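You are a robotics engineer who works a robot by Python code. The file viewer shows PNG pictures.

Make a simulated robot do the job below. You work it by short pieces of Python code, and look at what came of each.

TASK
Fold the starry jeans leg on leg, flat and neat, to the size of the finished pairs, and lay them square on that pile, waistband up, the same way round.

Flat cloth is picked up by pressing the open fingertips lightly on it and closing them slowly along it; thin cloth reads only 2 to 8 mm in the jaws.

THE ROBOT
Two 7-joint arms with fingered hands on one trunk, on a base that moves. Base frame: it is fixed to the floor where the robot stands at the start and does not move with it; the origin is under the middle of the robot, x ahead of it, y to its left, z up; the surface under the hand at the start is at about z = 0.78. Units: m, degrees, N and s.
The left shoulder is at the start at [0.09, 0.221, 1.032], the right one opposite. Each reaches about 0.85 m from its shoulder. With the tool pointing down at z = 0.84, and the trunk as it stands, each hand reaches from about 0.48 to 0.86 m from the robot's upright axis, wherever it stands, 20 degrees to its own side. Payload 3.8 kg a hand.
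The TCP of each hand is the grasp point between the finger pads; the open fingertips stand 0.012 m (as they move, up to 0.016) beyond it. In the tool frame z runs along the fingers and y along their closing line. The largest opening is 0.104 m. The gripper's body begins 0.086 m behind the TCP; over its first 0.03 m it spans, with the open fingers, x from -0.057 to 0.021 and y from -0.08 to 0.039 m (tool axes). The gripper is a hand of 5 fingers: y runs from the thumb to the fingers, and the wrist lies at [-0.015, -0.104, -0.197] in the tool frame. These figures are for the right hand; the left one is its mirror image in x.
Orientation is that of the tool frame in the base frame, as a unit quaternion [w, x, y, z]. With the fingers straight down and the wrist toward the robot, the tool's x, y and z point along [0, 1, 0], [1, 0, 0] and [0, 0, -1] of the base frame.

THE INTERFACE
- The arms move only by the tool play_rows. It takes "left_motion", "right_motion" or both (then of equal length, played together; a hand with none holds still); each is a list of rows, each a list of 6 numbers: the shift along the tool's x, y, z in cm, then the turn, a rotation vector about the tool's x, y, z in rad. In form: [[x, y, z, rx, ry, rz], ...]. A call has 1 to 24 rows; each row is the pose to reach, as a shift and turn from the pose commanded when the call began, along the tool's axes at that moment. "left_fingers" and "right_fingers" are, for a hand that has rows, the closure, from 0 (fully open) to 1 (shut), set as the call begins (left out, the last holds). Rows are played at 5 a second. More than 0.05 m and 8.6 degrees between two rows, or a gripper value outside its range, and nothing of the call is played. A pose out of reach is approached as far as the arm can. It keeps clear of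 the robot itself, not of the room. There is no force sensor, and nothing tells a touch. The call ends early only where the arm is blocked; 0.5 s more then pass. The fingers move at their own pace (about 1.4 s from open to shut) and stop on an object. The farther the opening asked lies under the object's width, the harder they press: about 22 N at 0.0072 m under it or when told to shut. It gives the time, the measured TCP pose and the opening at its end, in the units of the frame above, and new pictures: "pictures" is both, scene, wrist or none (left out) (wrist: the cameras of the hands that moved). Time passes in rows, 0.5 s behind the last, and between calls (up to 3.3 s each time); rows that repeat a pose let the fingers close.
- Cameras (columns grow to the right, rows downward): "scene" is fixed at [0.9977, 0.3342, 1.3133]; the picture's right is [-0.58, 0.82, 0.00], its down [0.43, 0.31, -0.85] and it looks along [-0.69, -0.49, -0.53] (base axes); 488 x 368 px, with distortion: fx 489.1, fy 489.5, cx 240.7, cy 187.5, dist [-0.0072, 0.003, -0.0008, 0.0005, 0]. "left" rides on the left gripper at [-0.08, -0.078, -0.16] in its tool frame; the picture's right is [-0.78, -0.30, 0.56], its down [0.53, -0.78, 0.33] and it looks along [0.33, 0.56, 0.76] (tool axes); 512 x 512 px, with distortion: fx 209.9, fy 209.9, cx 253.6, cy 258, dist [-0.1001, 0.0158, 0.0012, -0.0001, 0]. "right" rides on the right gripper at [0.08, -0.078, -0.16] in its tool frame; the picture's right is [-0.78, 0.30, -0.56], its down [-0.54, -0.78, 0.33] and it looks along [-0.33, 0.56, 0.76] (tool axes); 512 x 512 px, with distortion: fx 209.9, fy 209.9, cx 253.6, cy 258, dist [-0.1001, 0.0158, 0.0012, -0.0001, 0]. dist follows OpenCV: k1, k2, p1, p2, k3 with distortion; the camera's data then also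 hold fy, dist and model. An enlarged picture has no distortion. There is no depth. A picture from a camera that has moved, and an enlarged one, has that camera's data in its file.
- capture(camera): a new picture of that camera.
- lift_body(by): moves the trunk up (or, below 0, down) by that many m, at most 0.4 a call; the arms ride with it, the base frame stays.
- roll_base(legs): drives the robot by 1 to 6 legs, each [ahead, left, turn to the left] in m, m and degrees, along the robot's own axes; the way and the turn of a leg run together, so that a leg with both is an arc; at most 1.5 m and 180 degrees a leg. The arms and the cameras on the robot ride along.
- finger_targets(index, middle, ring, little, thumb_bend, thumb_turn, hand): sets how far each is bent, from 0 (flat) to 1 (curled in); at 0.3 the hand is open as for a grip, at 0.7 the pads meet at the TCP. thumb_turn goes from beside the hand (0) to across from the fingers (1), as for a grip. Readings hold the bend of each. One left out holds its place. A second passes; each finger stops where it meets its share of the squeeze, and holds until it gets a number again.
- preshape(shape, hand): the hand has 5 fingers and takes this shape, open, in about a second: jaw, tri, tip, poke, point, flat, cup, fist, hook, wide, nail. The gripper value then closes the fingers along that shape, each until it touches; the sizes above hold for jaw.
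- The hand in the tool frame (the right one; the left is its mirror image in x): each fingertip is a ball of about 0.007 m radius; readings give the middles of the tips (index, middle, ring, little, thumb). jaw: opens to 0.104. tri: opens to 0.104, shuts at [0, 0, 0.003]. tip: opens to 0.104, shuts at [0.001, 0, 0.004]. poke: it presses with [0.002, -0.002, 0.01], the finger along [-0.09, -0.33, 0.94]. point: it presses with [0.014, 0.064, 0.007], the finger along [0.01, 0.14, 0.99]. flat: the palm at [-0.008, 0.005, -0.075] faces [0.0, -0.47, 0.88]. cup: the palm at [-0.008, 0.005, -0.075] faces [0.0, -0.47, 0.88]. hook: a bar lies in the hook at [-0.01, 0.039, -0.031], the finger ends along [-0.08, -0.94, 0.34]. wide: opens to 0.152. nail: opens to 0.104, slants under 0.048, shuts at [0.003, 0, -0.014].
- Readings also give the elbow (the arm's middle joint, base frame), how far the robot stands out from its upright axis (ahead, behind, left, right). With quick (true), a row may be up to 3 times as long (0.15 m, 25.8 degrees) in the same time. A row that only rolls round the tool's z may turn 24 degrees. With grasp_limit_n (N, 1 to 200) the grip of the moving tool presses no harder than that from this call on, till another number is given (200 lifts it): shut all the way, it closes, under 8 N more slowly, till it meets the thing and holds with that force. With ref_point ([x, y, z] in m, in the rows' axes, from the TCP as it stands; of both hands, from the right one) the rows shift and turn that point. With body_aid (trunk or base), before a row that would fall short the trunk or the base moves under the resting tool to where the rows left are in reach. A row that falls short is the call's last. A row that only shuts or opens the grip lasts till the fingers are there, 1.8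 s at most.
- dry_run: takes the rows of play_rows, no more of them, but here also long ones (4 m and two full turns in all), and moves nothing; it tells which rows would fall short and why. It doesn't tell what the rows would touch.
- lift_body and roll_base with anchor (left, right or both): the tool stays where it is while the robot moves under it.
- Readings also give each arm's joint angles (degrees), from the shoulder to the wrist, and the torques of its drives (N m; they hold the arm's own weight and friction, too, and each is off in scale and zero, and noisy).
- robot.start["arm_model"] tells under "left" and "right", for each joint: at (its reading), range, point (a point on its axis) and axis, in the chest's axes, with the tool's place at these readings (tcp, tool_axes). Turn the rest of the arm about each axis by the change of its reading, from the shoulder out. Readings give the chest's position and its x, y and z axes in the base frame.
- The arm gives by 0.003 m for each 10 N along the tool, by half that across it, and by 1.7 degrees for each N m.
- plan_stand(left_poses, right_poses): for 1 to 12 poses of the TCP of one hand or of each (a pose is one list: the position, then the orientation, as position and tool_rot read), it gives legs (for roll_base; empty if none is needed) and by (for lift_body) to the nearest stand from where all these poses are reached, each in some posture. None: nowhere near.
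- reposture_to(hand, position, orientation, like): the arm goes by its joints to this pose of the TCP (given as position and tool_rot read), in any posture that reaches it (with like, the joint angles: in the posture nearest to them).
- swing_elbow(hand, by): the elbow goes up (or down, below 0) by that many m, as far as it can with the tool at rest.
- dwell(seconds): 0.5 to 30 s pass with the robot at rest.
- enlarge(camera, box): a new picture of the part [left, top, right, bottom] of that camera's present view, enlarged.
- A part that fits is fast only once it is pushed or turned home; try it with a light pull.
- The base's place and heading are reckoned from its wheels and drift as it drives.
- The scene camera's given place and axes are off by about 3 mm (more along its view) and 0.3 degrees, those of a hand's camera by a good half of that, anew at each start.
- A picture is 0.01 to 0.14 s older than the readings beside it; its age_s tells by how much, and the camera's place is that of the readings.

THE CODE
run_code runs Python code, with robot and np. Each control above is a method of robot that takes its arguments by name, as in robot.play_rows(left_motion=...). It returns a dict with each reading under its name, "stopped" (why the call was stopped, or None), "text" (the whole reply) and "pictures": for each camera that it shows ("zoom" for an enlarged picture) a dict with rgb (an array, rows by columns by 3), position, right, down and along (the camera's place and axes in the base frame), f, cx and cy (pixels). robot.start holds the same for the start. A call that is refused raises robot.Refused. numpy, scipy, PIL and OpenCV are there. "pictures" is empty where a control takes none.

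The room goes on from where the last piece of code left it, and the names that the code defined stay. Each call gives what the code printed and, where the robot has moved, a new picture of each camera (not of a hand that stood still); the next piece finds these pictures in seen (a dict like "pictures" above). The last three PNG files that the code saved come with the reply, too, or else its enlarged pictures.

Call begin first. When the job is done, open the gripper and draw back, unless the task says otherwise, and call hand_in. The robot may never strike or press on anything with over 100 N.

Request:
begin()

```text
The code runs in /workdir/runs/start0.
clock: 0.0
left_position: [0.4414, 0.1446, 1.047]
left_tool_rot: [0.0, 0.707, 0.707, 0.0]
left_gripper_width: 0.1038
left_shape: jaw
left_bend: [0.3, 0.3, 0.3, 0.3, 0.3, 0.97]
left_fingertips: [[-0.0059, 0.0579, 0.0032], [0.0113, 0.0593, 0.004], [0.0279, 0.0602, 0.0001], [0.0424, 0.0576, -0.0194], [0.0002, -0.0595, 0.0023]]
left_joint angles: [105.9, 47.9, -46.0, 126.7, 77.8, -115.2, 66.5]
left_joint torques: [11.69, 0.15, 4.73, -2.07, -0.71, 0.25, 0.02]
left_elbow: [0.3036, 0.4252, 1.0501]
right_position: [0.4343, -0.2462, 1.0701]
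right_tool_rot: [0.0, 0.707, 0.707, 0.0]
right_gripper_width: 0.1035
right_shape: jaw
right_bend: [0.3, 0.3, 0.3, 0.3, 0.3, 0.97]
right_fingertips: [[0.0063, 0.0576, 0.0029], [-0.0114, 0.0591, 0.0037], [-0.0287, 0.059, 0.0002], [-0.0425, 0.0575, -0.0188], [-0.0003, -0.0588, 0.0022]]
right_joint angles: [22.5, 115.5, 33.3, 125.6, 107.8, -77.4, 47.3]
right_joint torques: [5.99, 6.9, 5.69, -4.83, -0.62, 0.44, -0.07]
right_elbow: [0.1008, -0.4779, 1.1766]
trunk travel left (down, up): [-0.125, 0.331]
robot x, y, heading: [-0.0011, -0.0035, -0.2]
stands out: [0.518, 0.316, 0.498, 0.556]
chest position: [0.0513, -0.0001, 1.0423]
chest axes: [[0.9593, 0.0, -0.2825], [0.0, 1.0, 0.0], [0.2825, 0.0, 0.9593]]
at 0 s; pictures: scene, right, left
```

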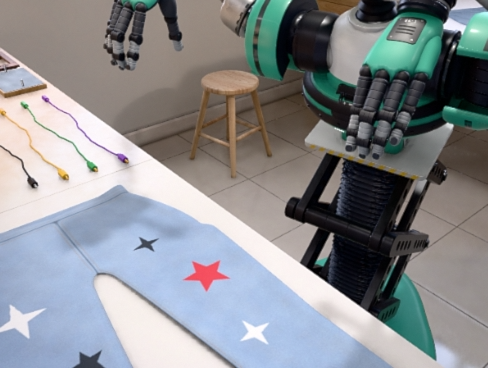

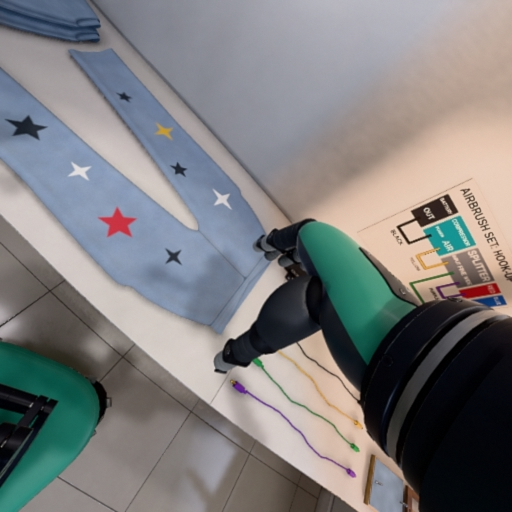

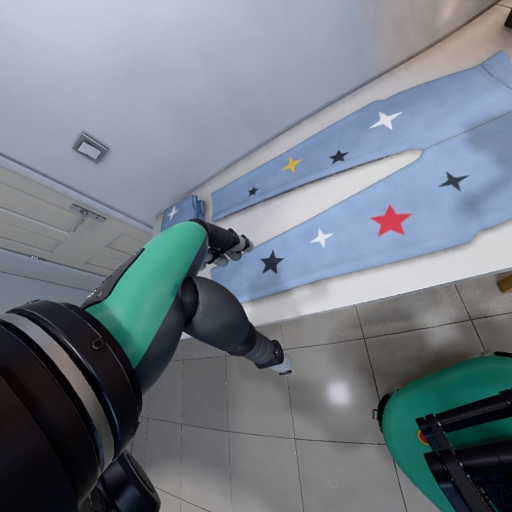

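```python
import cv2, numpy as np
from PIL import Image
S=robot.start
print(S.keys())
for k,v in S['pictures'].items():
    print(k,{a:(b if a!='rgb' else b.shape) for a,b in v.items()})
print(S['arm_model'])
print(S['text'])
```

```text
dict_keys(['stopped', 'text', 'clock', 'left_position', 'left_tool_rot', 'left_gripper_width', 'left_shape', 'left_bend', 'left_fingertips', 'left_joint angles', 'left_joint torques', 'left_elbow', 'right_position', 'right_tool_rot', 'right_gripper_width', 'right_shape', 'right_bend', 'right_fingertips', 'right_joint angles', 'right_joint torques', 'right_elbow', 'trunk travel left (down, up)', 'robot x, y, heading', 'stands out', 'chest position', 'chest axes', 'pictures', 'arm_model'])
scene {'position': array([0.9977, 0.3342, 1.3133]), 'right': array([-0.5776,  0.8163,  0.    ]), 'down': array([ 0.4343,  0.3073, -0.8467]), 'along': array([-0.6912, -0.4891, -0.532 ]), 'f': 489.1, 'cx': 240.7, 'cy': 187.5, 'fy': 489.5, 'dist': array([-0.0072,  0.003 , -0.0008,  0.0005,  0.    ]), 'model': 'radial', 'age_s': 0.083, 'rgb': (368, 488, 3)}
right {'position': array([ 0.3551, -0.1642,  1.2301]), 'right': array([ 0.2975, -0.7759,  0.5563]), 'down': array([-0.7767, -0.5356, -0.3315]), 'along': array([ 0.5551, -0.3336, -0.762 ]), 'f': 209.9, 'cx': 253.6, 'cy': 258.0, 'fy': 209.9, 'dist': array([-1.001e-01,  1.580e-02,  1.200e-03, -1.000e-04,  0.000e+00]), 'model': 'radial', 'age_s': 0.025, 'rgb': (512, 512, 3)}
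left {'position': array([0.3638, 0.066 , 1.207 ]), 'right': array([-0.2957, -0.7758, -0.5574]), 'down': array([-0.7768,  0.5348, -0.3323]), 'along': array([ 0.556 ,  0.3349, -0.7608]), 'f': 209.9, 'cx': 253.6, 'cy': 258.0, 'fy': 209.9, 'dist': array([-1.001e-01,  1.580e-02,  1.200e-03, -1.000e-04,  0.000e+00]), 'model': 'radial', 'age_s': 0.023, 'rgb': (512, 512, 3)}
{'left': {'at': [105.93, 47.94, -46.0, 126.74, 77.81, -115.17, 66.55], 'range': [[-66.0, 170.0], [-23.0, 147.0], [-147.0, 147.0], [2.0, 144.0], [-164.0, 164.0], [-115.0, 115.0], [-172.0, 172.0]], 'point': [[0.0397, 0.1521, 0.0002], [0.0397, 0.2211, 0.0002], [0.0961, 0.2862, 0.0163], [0.2373, 0.4237, 0.078], [0.245, 0.3456, 0.1537], [0.2167, 0.1604, 0.2748], [0.2609, 0.1604, 0.242]], 'axis': [[0.0, -1.0, 0.0], [-0.2746, 0.0, 0.9615], [-0.6442, -0.7424, -0.184], [0.6934, -0.4654, -0.5501], [0.1267, 0.8303, -0.5427], [-0.5468, -0.398, -0.7366], [-0.8029, 0.0, 0.5961]], 'slides': [False, False, False, False, False, False, False], 'tcp': [0.3727, 0.1454, 0.1151], 'tool_axes': [[0.0, 1.0, 0.0], [0.9593, 0.0, 0.2825], [0.2825, 0.0, -0.9593]]}, 'right': {'at': [22.5, 115.53, 33.33, 125.58, 107.84, -77.41, 47.32], 'range': [[-66.0, 170.0], [-23.0, 147.0], [-147.0, 147.0], [2.0, 144.0], [-164.0, 164.0], [-115.0, 115.0], [-172.0, 172.0]], 'point': [[0.0397, -0.1521, 0.0002], [0.0397, -0.2211, 0.0002], [0.0252, -0.3001, 0.0351], [0.0087, -0.4776, 0.1395], [0.0745, -0.4199, 0.2045], [0.2014, -0.2599, 0.294], [0.2456, -0.2599, 0.2612]], 'axis': [[0.0, -1.0, 0.0], [-0.9238, 0.0, -0.383], [-0.1651, -0.9024, 0.3981], [-0.7963, 0.3601, 0.486], [0.5693, 0.7176, 0.4012], [0.4384, -0.6778, 0.5902], [0.8028, 0.0001, -0.5962]], 'slides': [False, False, False, False, False, False, False], 'tcp': [0.3573, -0.2448, 0.1343], 'tool_axes':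 [[-0.0002, 1.0, -0.0001], [0.9593, 0.0002, 0.2824], [0.2824, 0.0, -0.9593]]}}
clock: 0.0
left_position: [0.4414, 0.1446, 1.047]
left_tool_rot: [0.0, 0.707, 0.707, 0.0]
left_gripper_width: 0.1038
left_shape: jaw
left_bend: [0.3, 0.3, 0.3, 0.3, 0.3, 0.97]
left_fingertips: [[-0.0059, 0.0579, 0.0032], [0.0113, 0.0593, 0.004], [0.0279, 0.0602, 0.0001], [0.0424, 0.0576, -0.0194], [0.0002, -0.0595, 0.0023]]
left_joint angles: [105.9, 47.9, -46.0, 126.7, 77.8, -115.2, 66.5]
left_joint torques: [11.69, 0.15, 4.73, -2.07, -0.71, 0.25, 0.02]
left_elbow: [0.3036, 0.4252, 1.0501]
right_position: [0.4343, -0.2462, 1.0701]
right_tool_rot: [0.0, 0.707, 0.707, 0.0]
right_gripper_width: 0.1035
right_shape: jaw
right_bend: [0.3, 0.3, 0.3, 0.3, 0.3, 0.97]
right_fingertips: [[0.0063, 0.0576, 0.0029], [-0.0114, 0.0591, 0.0037], [-0.0287, 0.059, 0.0002], [-0.0425, 0.0575, -0.0188], [-0.0003, -0.0588, 0.0022]]
right_joint angles: [22.5, 115.5, 33.3, 125.6, 107.8, -77.4, 47.3]
right_joint torques: [5.99, 6.9, 5.69, -4.83, -0.62, 0.44, -0.07]
right_elbow: [0.1008, -0.4779, 1.1766]
trunk travel left (down, up): [-0.125, 0.331]
robot x, y, heading: [-0.0011, -0.0035, -0.2]
stands out: [0.518, 0.316, 0.498, 0.556]
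chest position: [0.0513, -0.0001, 1.0423]
chest axes: [[0.9593, 0.0, -0.2825], [0.0, 1.0, 0.0], [0.2825, 0.0, 0.9593]]
at 0 s; pictures: none, as the robot has not moved
```

```python
from scipy.spatial.transform import Rotation as Rot
from PIL import ImageDraw
ZT=0.78
def proj(c,P):
    P=np.asarray(P,float); d=P-c['position']
    X=d@c['right'];Y=d@c['down'];Z=d@c['along']
    Zs=np.where(Z>1e-3,Z,1e-3)
    x=X/Zs;y=Y/Zs
    k=c.get('dist'); 
    if k is None: k=np.zeros(5)
    r2=x*x+y*y
    rad=1+k[0]*r2+k[1]*r2*r2+k[4]*r2**3
    xd=x*rad+2*k[2]*x*y+k[3]*(r2+2*x*x); yd=y*rad+k[2]*(r2+2*y*y)+2*k[3]*x*y
    u=c['f']*xd+c['cx']; v=c.get('fy',c['f'])*yd+c['cy']
    bad=(Z<=1e-3)|(r2>6)
    return np.stack([np.where(bad,-1e4,u),np.where(bad,-1e4,v)],-1)
def ray(c,u,v):
    k=c.get('dist')
    xd=(u-c['cx'])/c['f']; yd=(v-c['cy'])/c.get('fy',c['f'])
    x,y=xd,yd
    if k is not None:
        for i in range(60):
            r2=x*x+y*y; rad=1+k[0]*r2+k[1]*r2*r2+k[4]*r2**3
            x=(xd-2*k[2]*x*y-k[3]*(r2+2*x*x))/rad; y=(yd-k[2]*(r2+2*y*y)-2*k[3]*x*y)/rad
    d=x*c['right']+y*c['down']+c['along']; return d/np.linalg.norm(d)
def unp(c,u,v,z=None):
    z=ZT if z is None else z
    d=ray(c,u,v); t=(z-c['position'][2])/d[2]; return c['position']+t*d
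def tri(obs):
    A=np.zeros((3,3));b=np.zeros(3)
    for c,u,v in obs:
        d=ray(c,u,v);M=np.eye(3)-np.outer(d,d);A+=M;b+=M@c['position']
    p=np.linalg.solve(A,b)
    return p,[float(np.linalg.norm(np.cross(p-c['position'],ray(c,u,v)))) for c,u,v in obs]
def ortho(c,xr=(0.25,1.15),yr=(-0.6,1.0),res=0.0015,z=None,grid=0.1):
    # picture: up = +x, right = -y
    z=ZT if z is None else z
    xs=np.arange(xr[1],xr[0],-res); ys=np.arange(yr[1],yr[0],-res)
    Y,X=np.meshgrid(ys,xs); P=np.stack([X,Y,np.full_like(X,z)],-1)
    uv=proj(c,P).astype(np.float32)
    im=cv2.remap(np.ascontiguousarray(c['rgb']),uv[...,0],uv[...,1],cv2.INTER_CUBIC)
    if grid:
        ov=im.copy()
        for x in np.arange(np.ceil(xr[0]/grid)*grid,xr[1],grid):
            r=int(round((xr[1]-x)/res)); cv2.line(ov,(0,r),(im.shape[1],r),(255,255,0),1)
        for y in np.arange(np.ceil(yr[0]/grid)*grid,yr[1],grid):
            r=int(round((yr[1]-y)/res)); cv2.line(ov,(r,0),(r,im.shape[0]),(255,255,0),1)
        im=cv2.addWeighted(ov,0.35,im,0.65,0)
        for x in np.arange(np.ceil(xr[0]/grid)*grid,xr[1],grid):
            r=int(round((xr[1]-x)/res)); cv2.putText(im,'%.2f'%x,(2,r-2),0,0.4,(255,0,0),1)
        for y in np.arange(np.ceil(yr[0]/grid)*grid,yr[1],grid):
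            r=int(round((yr[1]-y)/res)); cv2.putText(im,'%.2f'%y,(r+2,12),0,0.4,(255,0,0),1)
    return im
def save(im,n): Image.fromarray(im).save(n)
P0=S['pictures']
for k in P0: save(ortho(P0[k]),'o_%s.png'%k)
print(tri([(P0['scene'],207,274),(P0['right'],118,222),(P0['left'],391,222)]))
print(tri([(P0['scene'],146,244),(P0['right'],174,257),(P0['left'],453,181)]))
print(tri([(P0['scene'],255,332),(P0['right'],80,171),(P0['left'],321,238)]))
print(tri([(P0['scene'],19,320),(P0['right'],222,199),(P0['left'],385,120)]))
```

```text
(array([ 0.55532823, -0.04622613,  0.78831624]), [0.002027750975552311, 0.0018242678635029084, 0.0018927759109074226])
(array([ 0.55670466, -0.17782889,  0.78784356]), [0.001500214905440504, 0.0010758273793169085, 0.0007889134863518309])
(array([0.60914785, 0.08082797, 0.78741688]), [0.0020341313455298853, 0.0013893717114550274, 0.0012443571280230218])
(array([ 0.78404524, -0.2012645 ,  0.78941227]), [0.001022584098307274, 0.0007253491284397879, 0.001558755873114377])
at 0 s; pictures: o_scene.png, o_right.png, o_left.png
```

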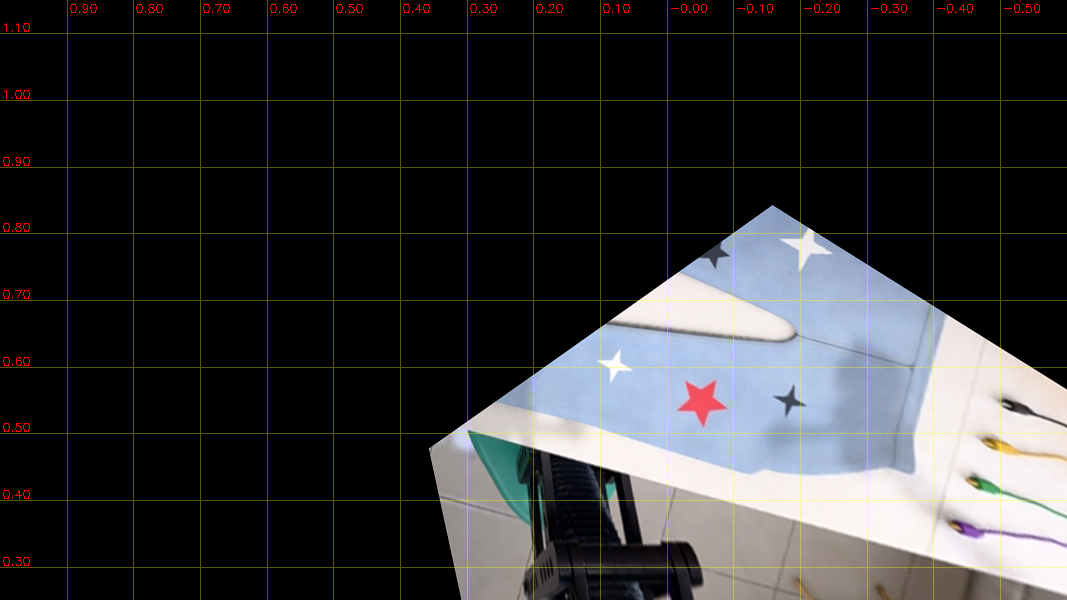

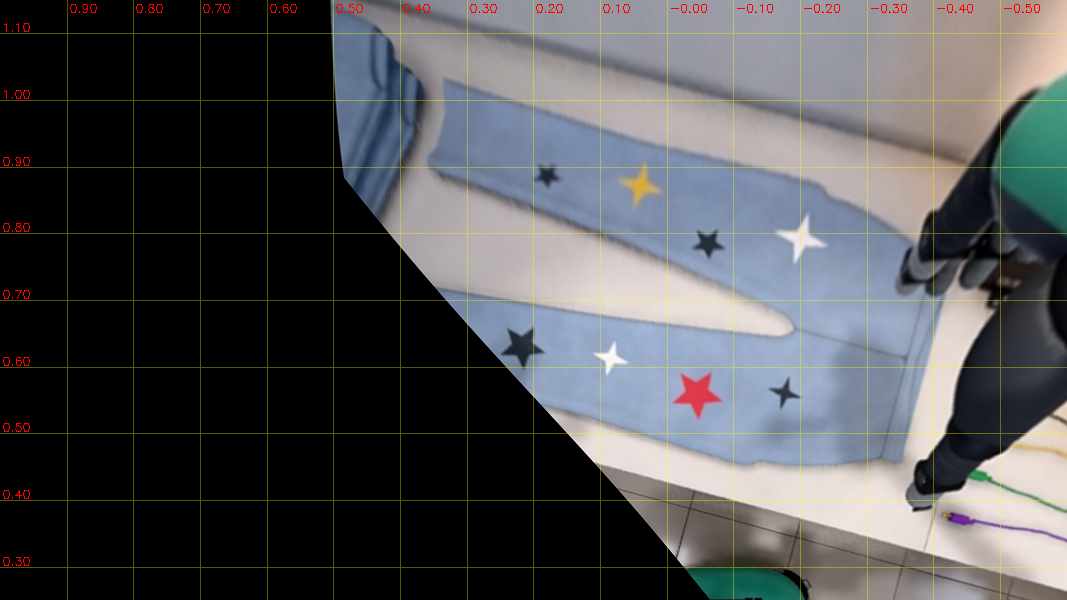

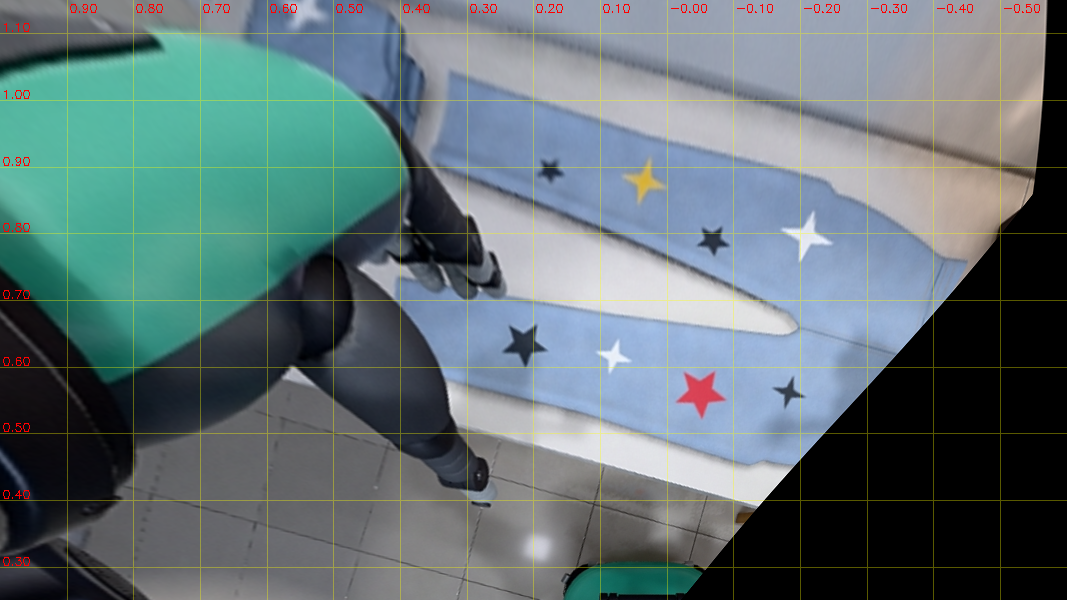

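```python
r=robot.enlarge(camera='left',box=[140,170,260,290]); save(r['pictures']['zoom']['rgb'],'z1.png')
r=robot.enlarge(camera='right',box=[0,0,130,130]); save(r['pictures']['zoom']['rgb'],'z2.png')
print(r['text']); print({a:(b if a!='rgb' else b.shape) for a,b in r['pictures']['zoom'].items()})
```

```text
3.01 times; it has an f, cx and cy of its own
{'position': array([ 0.3551, -0.1642,  1.2301]), 'right': array([ 0.2975, -0.7759,  0.5563]), 'down': array([-0.7767, -0.5356, -0.3315]), 'along': array([ 0.5551, -0.3336, -0.762 ]), 'f': 631.8, 'cx': 911.4, 'cy': 928.9, 'age_s': 0.025, 'rgb': (512, 512, 3)}
at 0 s; pictures: z1.png, z2.png
```

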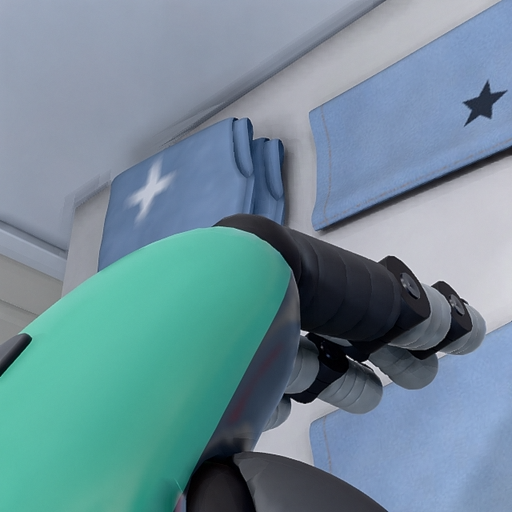

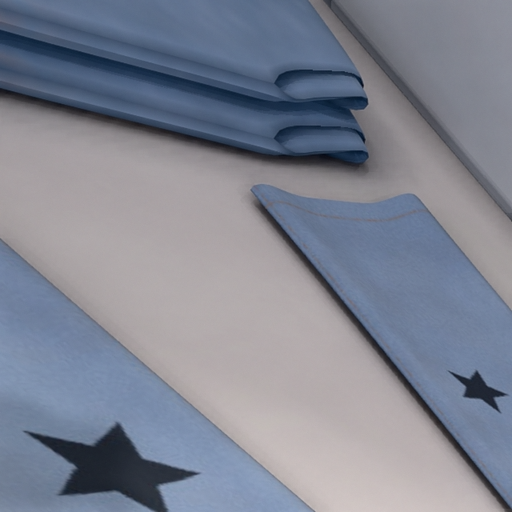

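```python
def q2R(q): return Rot.from_quat([q[1],q[2],q[3],q[0]])
def R2q(R):
    q=R.as_quat(); return [float(q[3]),float(q[0]),float(q[1]),float(q[2])]
last=S
cmd={h:[np.array(S[h+'_position']),q2R(S[h+'_tool_rot'])] for h in ('left','right')}
def sync(r,hands=('left','right')):
    global last
    last=r
    for h in hands: cmd[h]=[np.array(r[h+'_position'],float),q2R(r[h+'_tool_rot'])]
RD=q2R([0,0.70710678,0.70710678,0])
def Rz(d): return Rot.from_euler('z',d,degrees=True)
def Ry(d): return Rot.from_euler('y',d,degrees=True)
def Rx(d): return Rot.from_euler('x',d,degrees=True)
def rel(base,p,R):
    p0,R0=base
    return [float(a) for a in list(R0.inv().apply(np.array(p)-p0)*100)+list((R0.inv()*R).as_rotvec())]
def interp(a,b,n):
    out=[];rv=(a[1].inv()*b[1]).as_rotvec()
    for i in range(1,n+1):
        t=i/n; out.append([a[0]+(np.array(b[0])-a[0])*t,a[1]*Rot.from_rotvec(rv*t)])
    return out
def nsteps(a,b,dp,da):
    return max(1,int(np.ceil(np.linalg.norm(np.array(b[0])-a[0])/dp-1e-9)),int(np.ceil(np.degrees((a[1].inv()*b[1]).magnitude())/da-1e-9)))
def play(paths,fingers={},pictures='none',**kw):
    global last
    n=len(list(paths.values())[0]); i=0
    while i<n:
        j=min(n,i+24); a={}
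        for h,p in paths.items():
            a[h+'_motion']=[rel(cmd[h],*x) for x in p[i:j]]
            if i==0 and h in fingers: a[h+'_fingers']=fingers[h]
        r=robot.play_rows(pictures=pictures if j==n else 'none',**a,**kw); last=r
        if r['stopped']:
            print('STOPPED',r['stopped']); print(r['text'][:600]); sync(r,paths.keys()); return r
        for h,p in paths.items(): cmd[h]=[np.array(p[j-1][0],float),p[j-1][1]]
        i=j
    return r
def move(left=None,right=None,dp=0.04,da=7.5,fingers={},pictures='none',hold=0,**kw):
    T={h:t for h,t in (('left',left),('right',right)) if t is not None}
    T={h:[np.array(t[0],float),t[1] if t[1] is not None else cmd[h][1]] for h,t in T.items()}
    n=max(nsteps(cmd[h],T[h],dp,da) for h in T)
    return play({h:interp(cmd[h],T[h],n)+[T[h]]*hold for h in T},fingers,pictures,**kw)
def st(r=None):
    r=r or last
    for h in ('left','right'):
        e=np.array(r[h+'_position'])-cmd[h][0]; ea=np.degrees((q2R(r[h+'_tool_rot'])*cmd[h][1].inv()).as_rotvec())
        print(h,np.round(r[h+'_position'],4),'err mm',np.round(e*1000,1),'deg',np.round(ea,1),'w',r[h+'_gripper_width'],'q',r[h+'_joint angles'],'elb',r[h+'_elbow'])
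    print('base',r['robot x, y, heading'],'chest',r['chest position'],r['trunk travel left (down, up)'],'t',r['clock'])
def dry(left=None,right=None):
    a={}
    for h,t in (('left',left),('right',right)):
        if t is not None: a[h+'_motion']=[rel(cmd[h],*x) for x in t]
    r=robot.dry_run(**a); print(r['text']); return r
dry(left=[([0.62,0.45,1.10],Rz(-15)*RD)])
dry(left=[([0.70,0.50,1.08],Rz(-15)*RD)])
dry(left=[([0.70,0.50,1.08],Rz(-30)*Ry(-20)*RD)])
```

```text
every row is in reach
left fingertips at the last pose, as now bent (base frame): [[0.675, 0.43, 1.098], [0.681, 0.446, 1.097], [0.686, 0.462, 1.101], [0.687, 0.478, 1.12], [0.564, 0.466, 1.099]]
left hand would fall short: row 1 (row 1: the arm is stretched; short by 0.034 m and 1.0 degrees; no clear posture reaches the last pose from here; it does with the base 0.1 m ahead and 0.0 to the left; it does with the tool turned by [15.0, -26.0, 0.0] degrees about the base axes; with body_aid the robot looks for a place from which the rows are in reach)
left fingertips at the last pose, as now bent (base frame): [[0.755, 0.48, 1.078], [0.761, 0.496, 1.077], [0.766, 0.512, 1.081], [0.767, 0.528, 1.1], [0.644, 0.516, 1.079]]
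left hand would fall short: row 1 (row 1: the arm is stretched; short by 0.016 m and 1.0 degrees; no clear posture reaches the last pose from here; it does with the base 0.1 m ahead and 0.0 to the left; it does with the tool turned by [24.0, -14.0, 10.0] degrees about the base axes; with body_aid the robot looks for a place from which the rows are in reach)
left fingertips at the last pose, as now bent (base frame): [[0.746, 0.468, 1.098], [0.755, 0.482, 1.098], [0.764, 0.497, 1.102], [0.763, 0.515, 1.119], [0.653, 0.528, 1.059]]
at 0 s; pictures: scene
```

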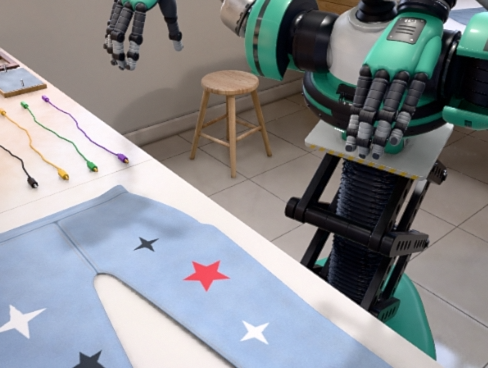

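```python
T=([0.60,0.55,1.08],Rz(30)*Ry(-10)*RD)
dry(left=[T])
r=move(left=T,pictures='wrist'); st()
c=r['pictures']['left']
save(ortho(c,xr=(0.4,1.3),yr=(-0.1,1.1),res=0.0012),'o1.png')
```

```text
every row is in reach
left fingertips at the last pose, as now bent (base frame): [[0.654, 0.574, 1.088], [0.646, 0.59, 1.088], [0.638, 0.605, 1.092], [0.625, 0.614, 1.11], [0.551, 0.522, 1.069]]
left [0.5983 0.5515 1.0796] err mm [-1.7  1.5 -0.4] deg [ 0.2 -0.  -0.1] w 0.1038 q [110.5, 70.4, -55.2, 77.5, 57.1, -86.8, 26.6] elb [0.2107, 0.4889, 1.0562]
right [ 0.4343 -0.2464  1.07  ] err mm [ 0.  -0.2 -0.1] deg [0. 0. 0.] w 0.1035 q [22.5, 115.5, 33.3, 125.6, 107.8, -77.4, 47.3] elb [0.0998, -0.4763, 1.1724]
base [-0.0011, -0.0035, -0.2] chest [0.0511, -0.0002, 1.0422] [-0.125, 0.331] t 2.9
at 3 s; pictures: scene, left, o1.png
```

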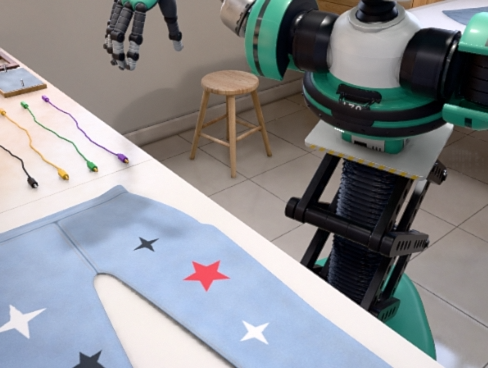

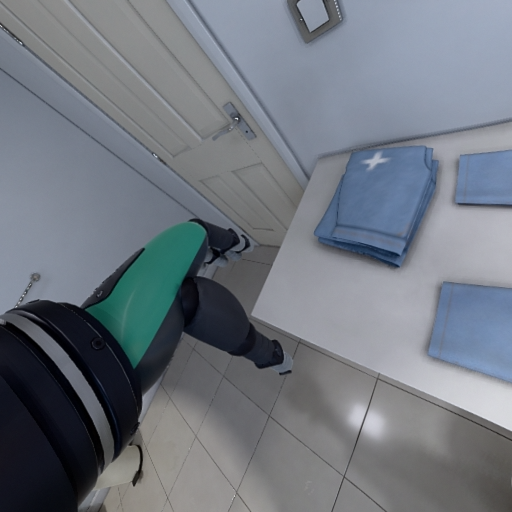

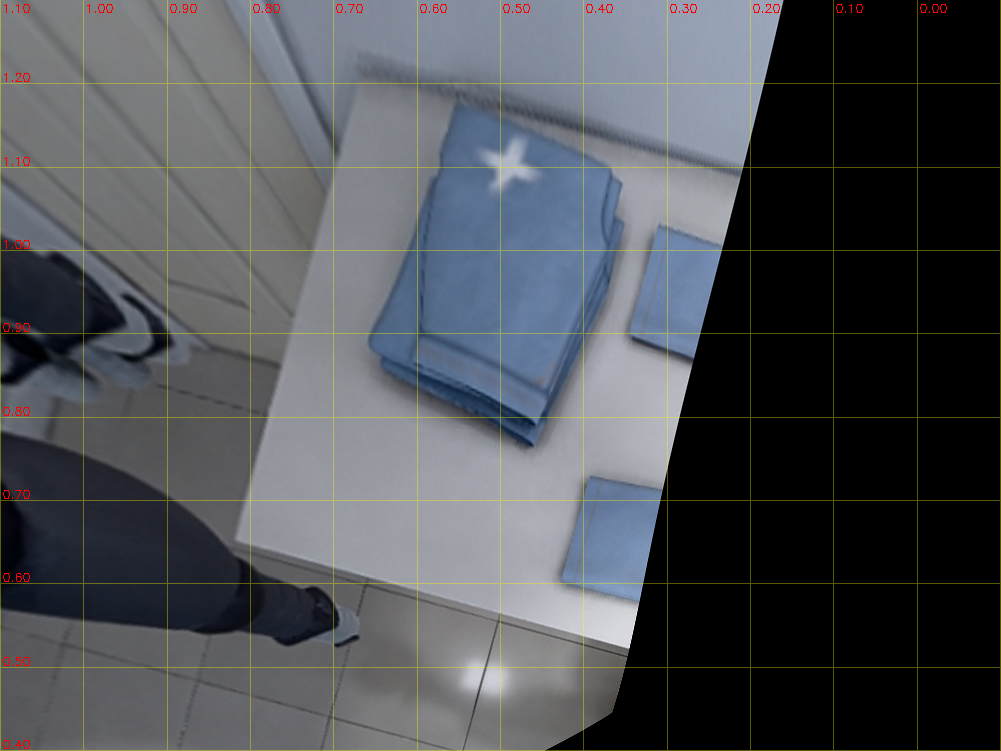

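```python
cA=r['pictures']['left']
z=robot.enlarge(camera='left',box=[305,135,450,280]); zA=z['pictures']['zoom']; save(cv2.resize(zA['rgb'],None,fx=2,fy=2,interpolation=cv2.INTER_CUBIC),'z1.png')
z=robot.enlarge(camera='left',box=[310,195,410,295]); zA2=z['pictures']['zoom']; save(cv2.resize(zA2['rgb'],None,fx=2,fy=2,interpolation=cv2.INTER_CUBIC),'z2.png')
```

```text
at 3 s; pictures: z1.png, z2.png
```

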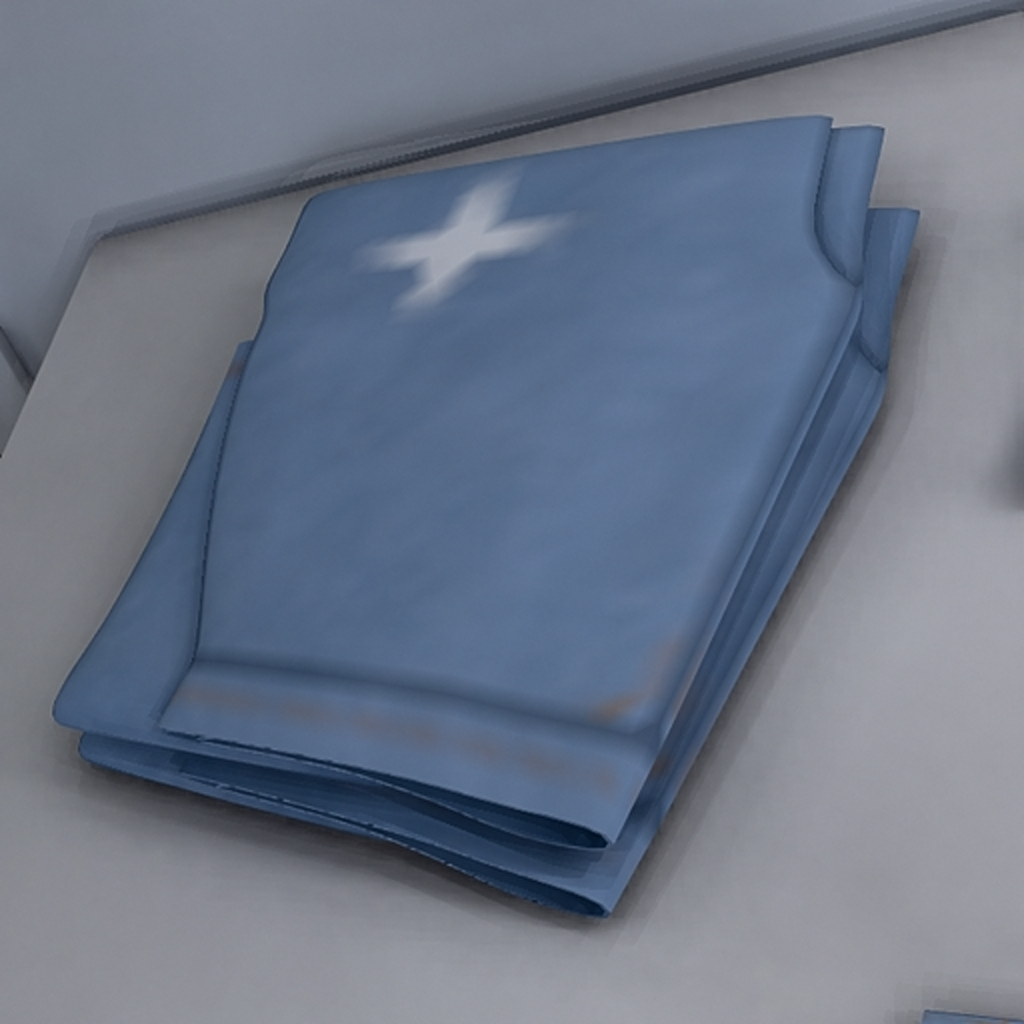

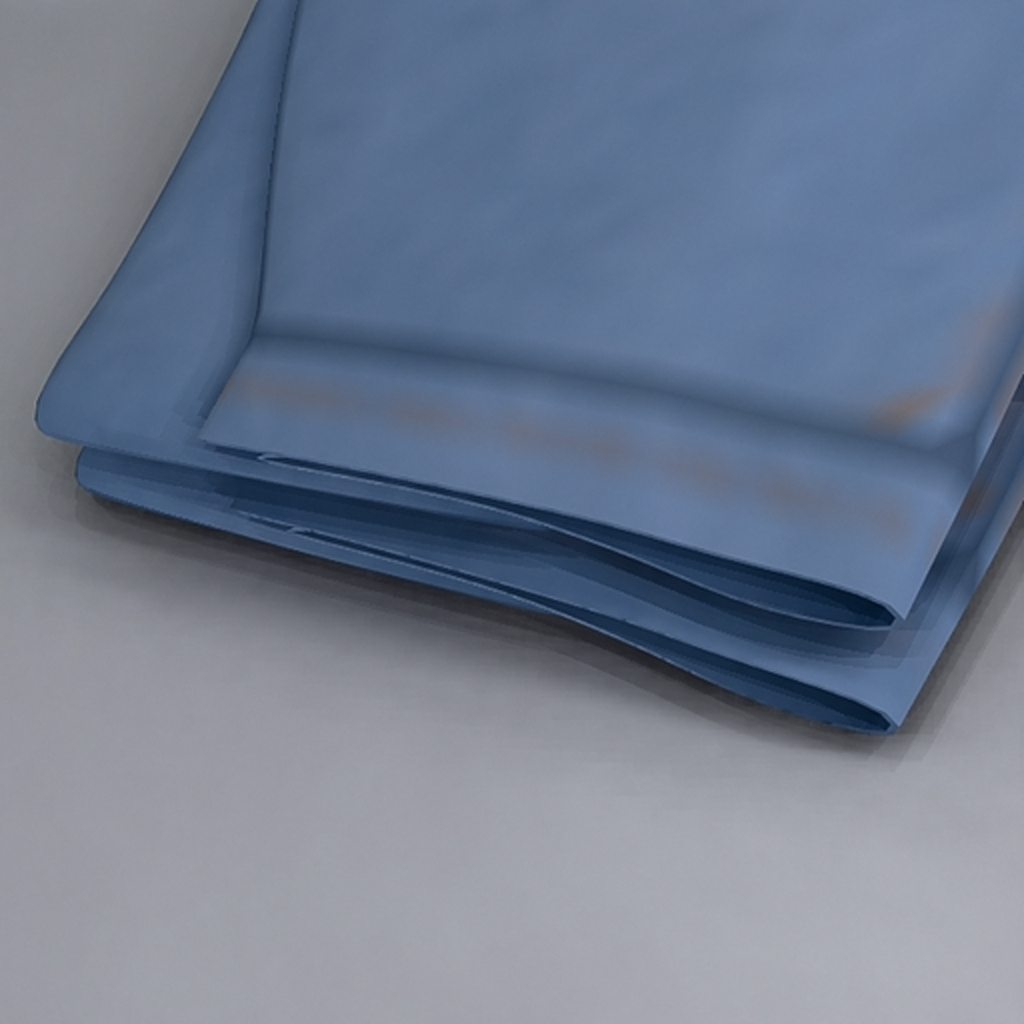

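```python
for p in [(236,176),(192,158),(270,155)]: print(unp(P0['scene'],*p,z=0))
print(unp(P0['left'],505,283,z=0))
T=([0.22,0.62,1.0],Rz(15)*Ry(-15)*RD)
dry(left=[([0.40,0.62,1.08],Rz(25)*Ry(-10)*RD),T])
```

```text
[-7.86807940e-01 -9.58723604e-01  2.22044605e-16]
[-0.80400795 -1.27381226  0.        ]
[-1.08522991 -0.93717404  0.        ]
[ 0.39591301 -0.44419496  0.        ]
every row is in reach
left fingertips at the last pose, as now bent (base frame): [[0.277, 0.63, 1.013], [0.274, 0.646, 1.013], [0.269, 0.663, 1.017], [0.258, 0.675, 1.034], [0.166, 0.606, 0.984]]
at 3 s; pictures: scene
```

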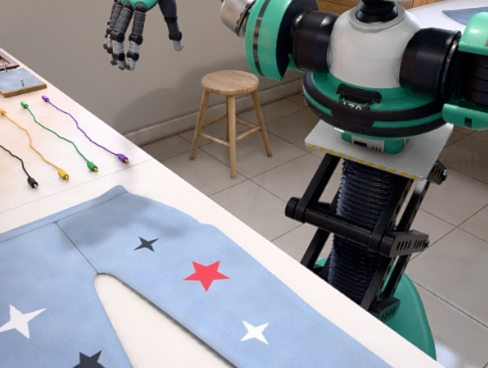

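```python
for p in [(255,247),(200,322),(120,450),(135,470)]: print(unp(cA,*p,z=0))
move(left=([0.40,0.60,1.08],Rz(10)*Ry(-10)*RD))
T=([0.22,0.58,1.0],Rz(-5)*Ry(-15)*RD)
dry(left=[T])
r=move(left=T,pictures='wrist'); st(); cB=r['pictures']['left']
save(cv2.resize(cB['rgb'],None,fx=2,fy=2,interpolation=cv2.INTER_CUBIC),'z1.png')
```

```text
[1.45766644 1.63013553 0.        ]
[ 7.26502073e-01  2.08513557e+00 -2.22044605e-16]
[-0.58433375  2.71352392  0.        ]
[-0.57494389  2.35816382  0.        ]
every row is in reach
left fingertips at the last pose, as now bent (base frame): [[0.277, 0.57, 1.013], [0.279, 0.587, 1.013], [0.281, 0.604, 1.017], [0.274, 0.619, 1.034], [0.164, 0.586, 0.984]]
left [0.2215 0.5826 1.0015] err mm [1.5 2.6 1.5] deg [ 0.  -0.1 -0.1] w 0.1038 q [129.3, 141.4, -67.9, 108.3, 115.7, -87.7, -32.9] elb [-0.1085, 0.4249, 0.9594]
right [ 0.4344 -0.246   1.0705] err mm [0.1 0.2 0.4] deg [0. 0. 0.] w 0.1035 q [23.0, 115.7, 33.3, 125.4, 108.2, -77.5, 47.1] elb [0.1017, -0.4785, 1.1751]
base [-0.0011, -0.0035, -0.2] chest [0.0535, -0.0005, 1.0415] [-0.125, 0.331] t 6.0
at 6 s; pictures: scene, left, z1.png
```

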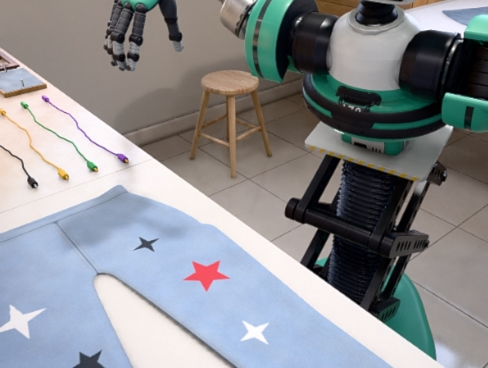

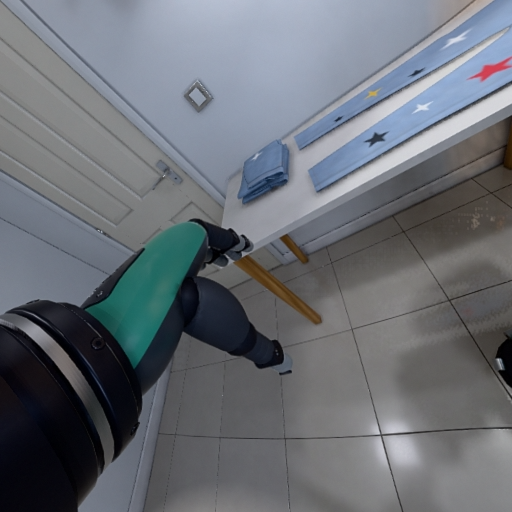

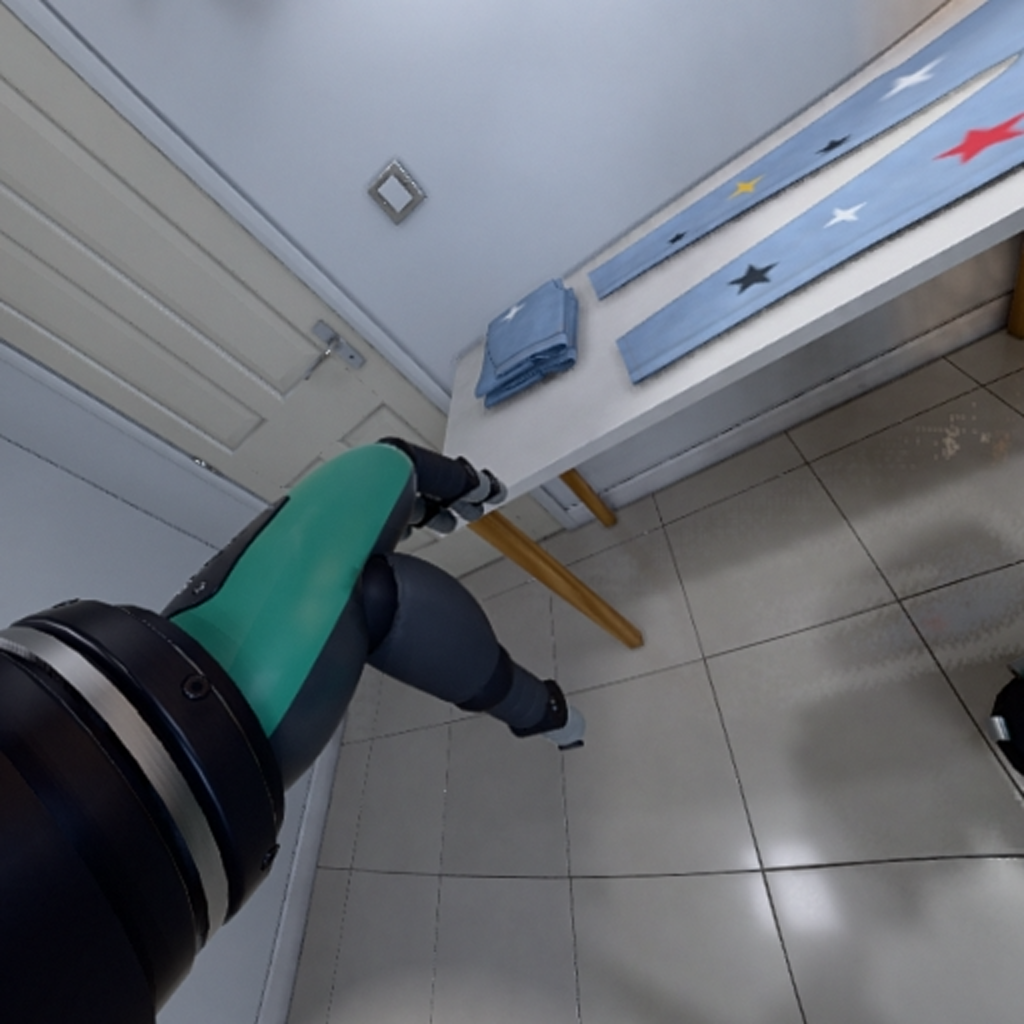

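```python
ZT=0.785
for p in [(318,321),(305,261),(510,167)]: print('leg',unp(cB,*p,z=0))
e1=unp(cA,251,315); e2=unp(P0['scene'],211,198); e3=unp(P0['scene'],420,348); e4=unp(P0['scene'],130,141)
print(e1,e2,e3,e4)
for a,b in((e1,e4),(e3,e4)): print(np.degrees(np.arctan2(a[0]-b[0],a[1]-b[1])))
z=robot.enlarge(camera='scene',box=[260,110,488,368]); zs=z['pictures']['zoom']; save(cv2.resize(zs['rgb'],None,fx=2,fy=2,interpolation=cv2.INTER_CUBIC),'z1.png')
save(cv2.resize(P0['right']['rgb'],None,fx=2,fy=2,interpolation=cv2.INTER_CUBIC),'z2.png')
save(cv2.resize(P0['left']['rgb'],None,fx=2,fy=2,interpolation=cv2.INTER_CUBIC),'z3.png')
```

```text
leg [0.70947977 0.7646248  0.        ]
leg [1.15838274 0.64477893 0.        ]
leg [ 0.82665391 -0.55185368  0.        ]
[0.64945922 0.81149368 0.785     ] [ 0.37660624 -0.17673473  0.785     ] [0.50184291 0.27653758 0.785     ] [ 0.29382502 -0.48844784  0.785     ]
15.30042822373194
15.212271588105443
at 6 s; pictures: z1.png, z2.png, z3.png
```

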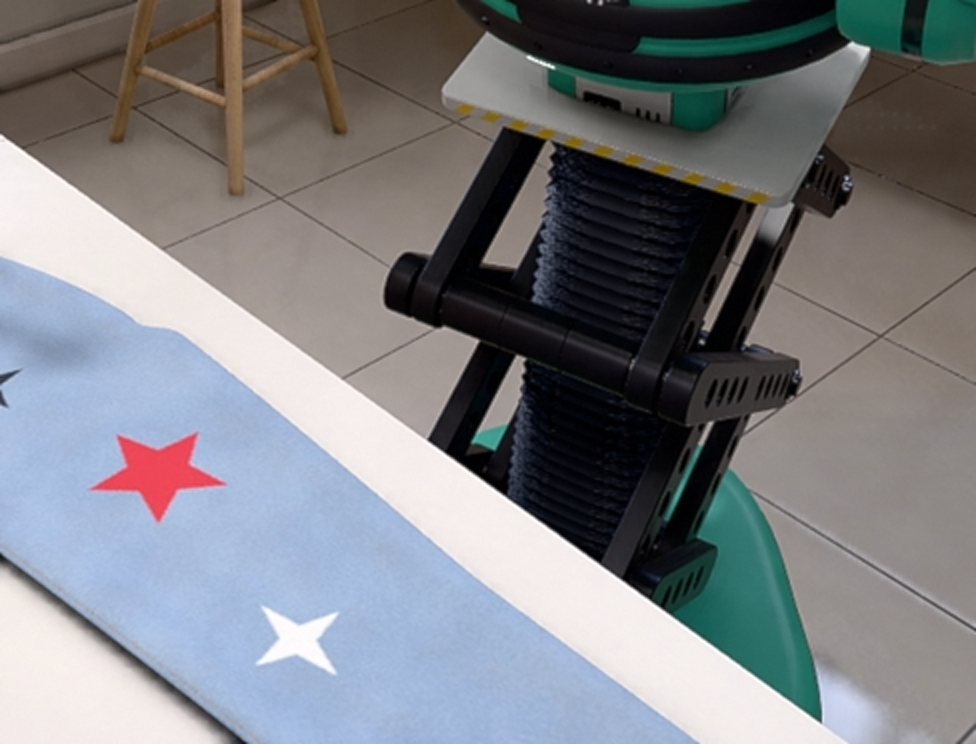

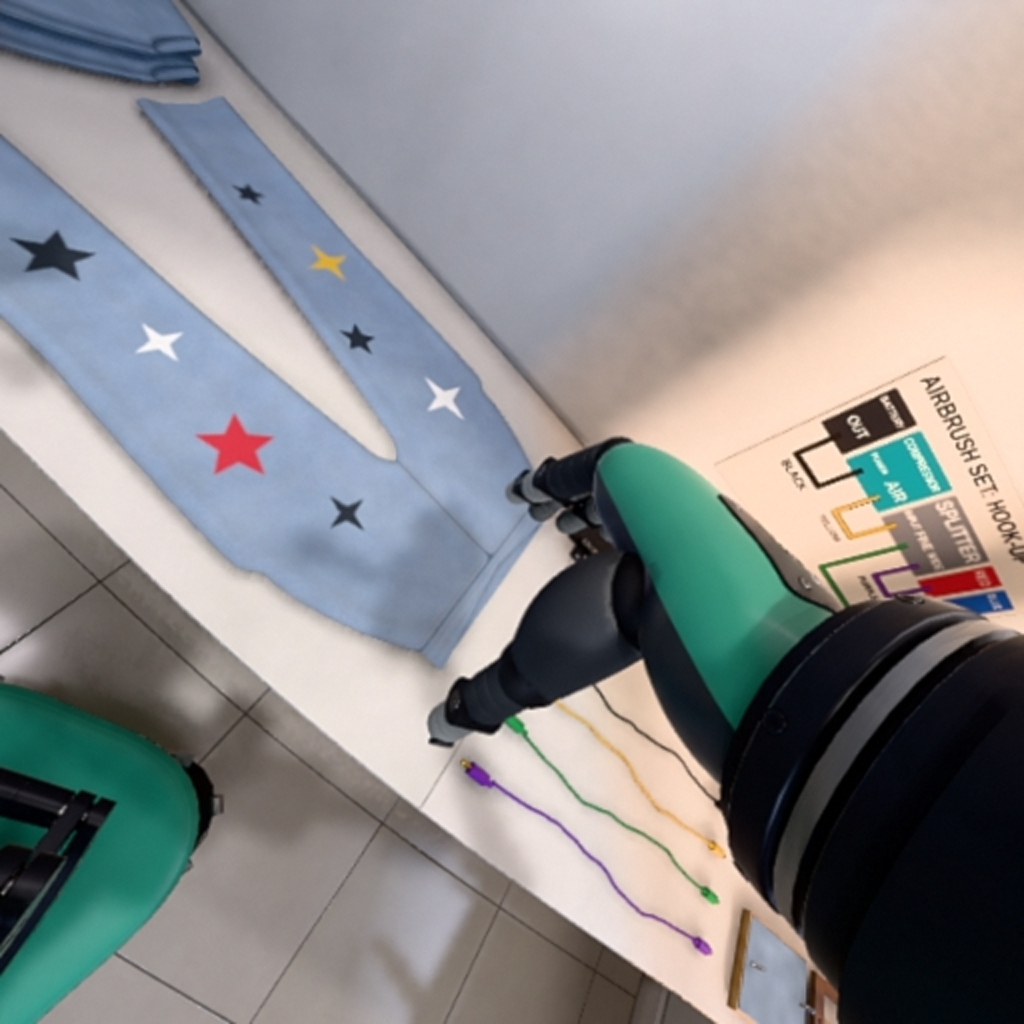

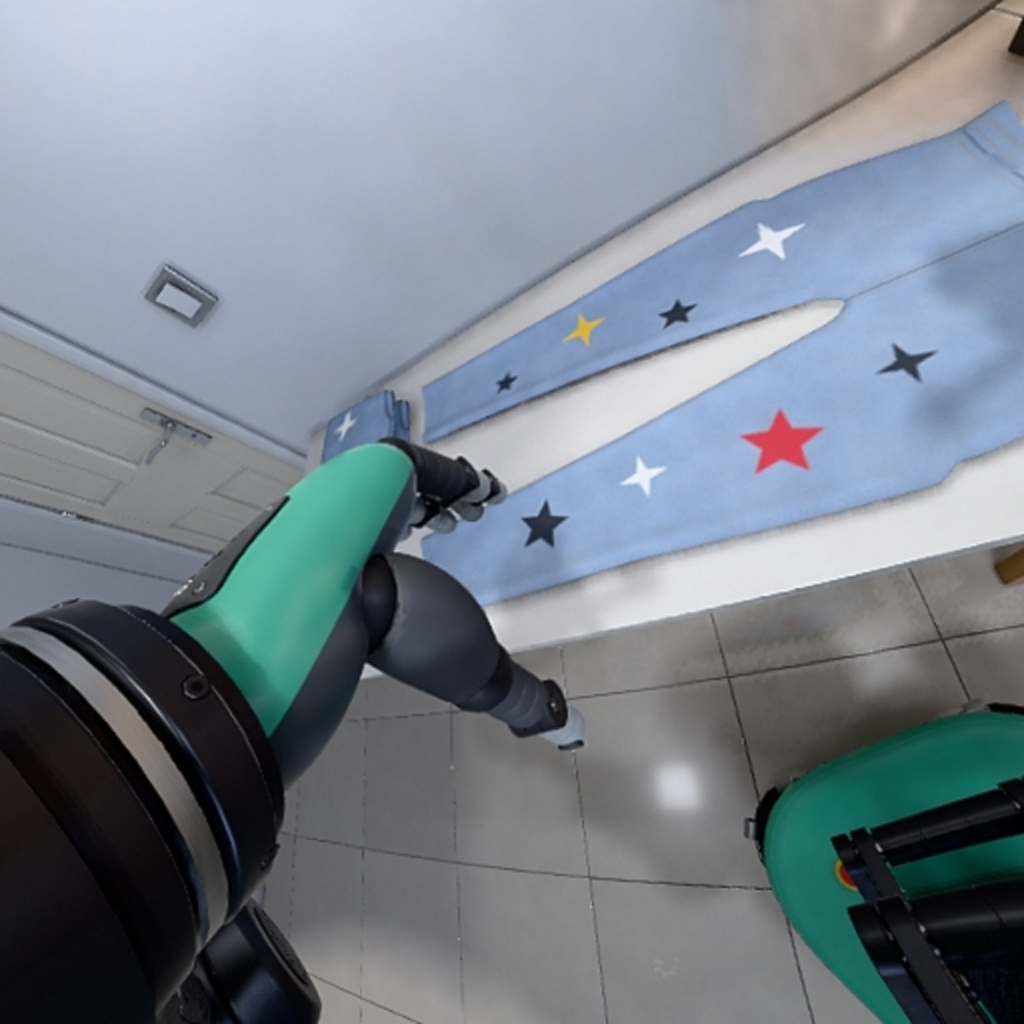

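```python
def hit_y(c,u,v,y):
    d=ray(c,u,v); t=(y-c['position'][1])/d[1]; return c['position']+t*d
def hit(c,u,v,n,dist):
    d=ray(c,u,v); t=(dist-c['position']@n)/(d@n); return c['position']+t*d
print('knee mid',hit_y(zs,565/2,355/2,0),'plate mid',hit_y(zs,600/2,150/2,0))
print('knee left end',tri([(zs,680/2,385/2),(P0['left'],845/2,848/2)]))
print('knee right end',tri([(zs,400/2,280/2),(P0['right'],100/2,805/2)]))
TH=-15.25
RT=Rz(TH)
def T2B(u,v,z=0): return RT.apply([u,v,z])
def B2T(p): return RT.inv().apply(p)
def camT(c):
    d=dict(c)
    for k in ('position','right','down','along'): d[k]=B2T(c[k])
    return d
def orthoT(c,xr=(0.35,1.05),yr=(-0.4,1.0),res=0.0012,z=None,grid=0.1): return ortho(camT(c),xr,yr,res,z,grid)
save(orthoT(P0['left'],z=0.787),'o1.png');save(orthoT(P0['right'],z=0.787),'o2.png');save(orthoT(cA,z=0.787),'o3.png')
```

```text
knee mid [0.07738529 0.         0.58902325] plate mid [6.62143339e-02 5.55111512e-17 7.80943230e-01]
knee left end (array([0.2259164 , 0.11700426, 0.70892355]), [0.018981695511908078, 0.01898169551190804])
knee right end (array([ 0.21481467, -0.11109976,  0.69408211]), [0.02183367820966836, 0.0218336782096683])
at 6 s; pictures: o1.png, o2.png, o3.png
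```

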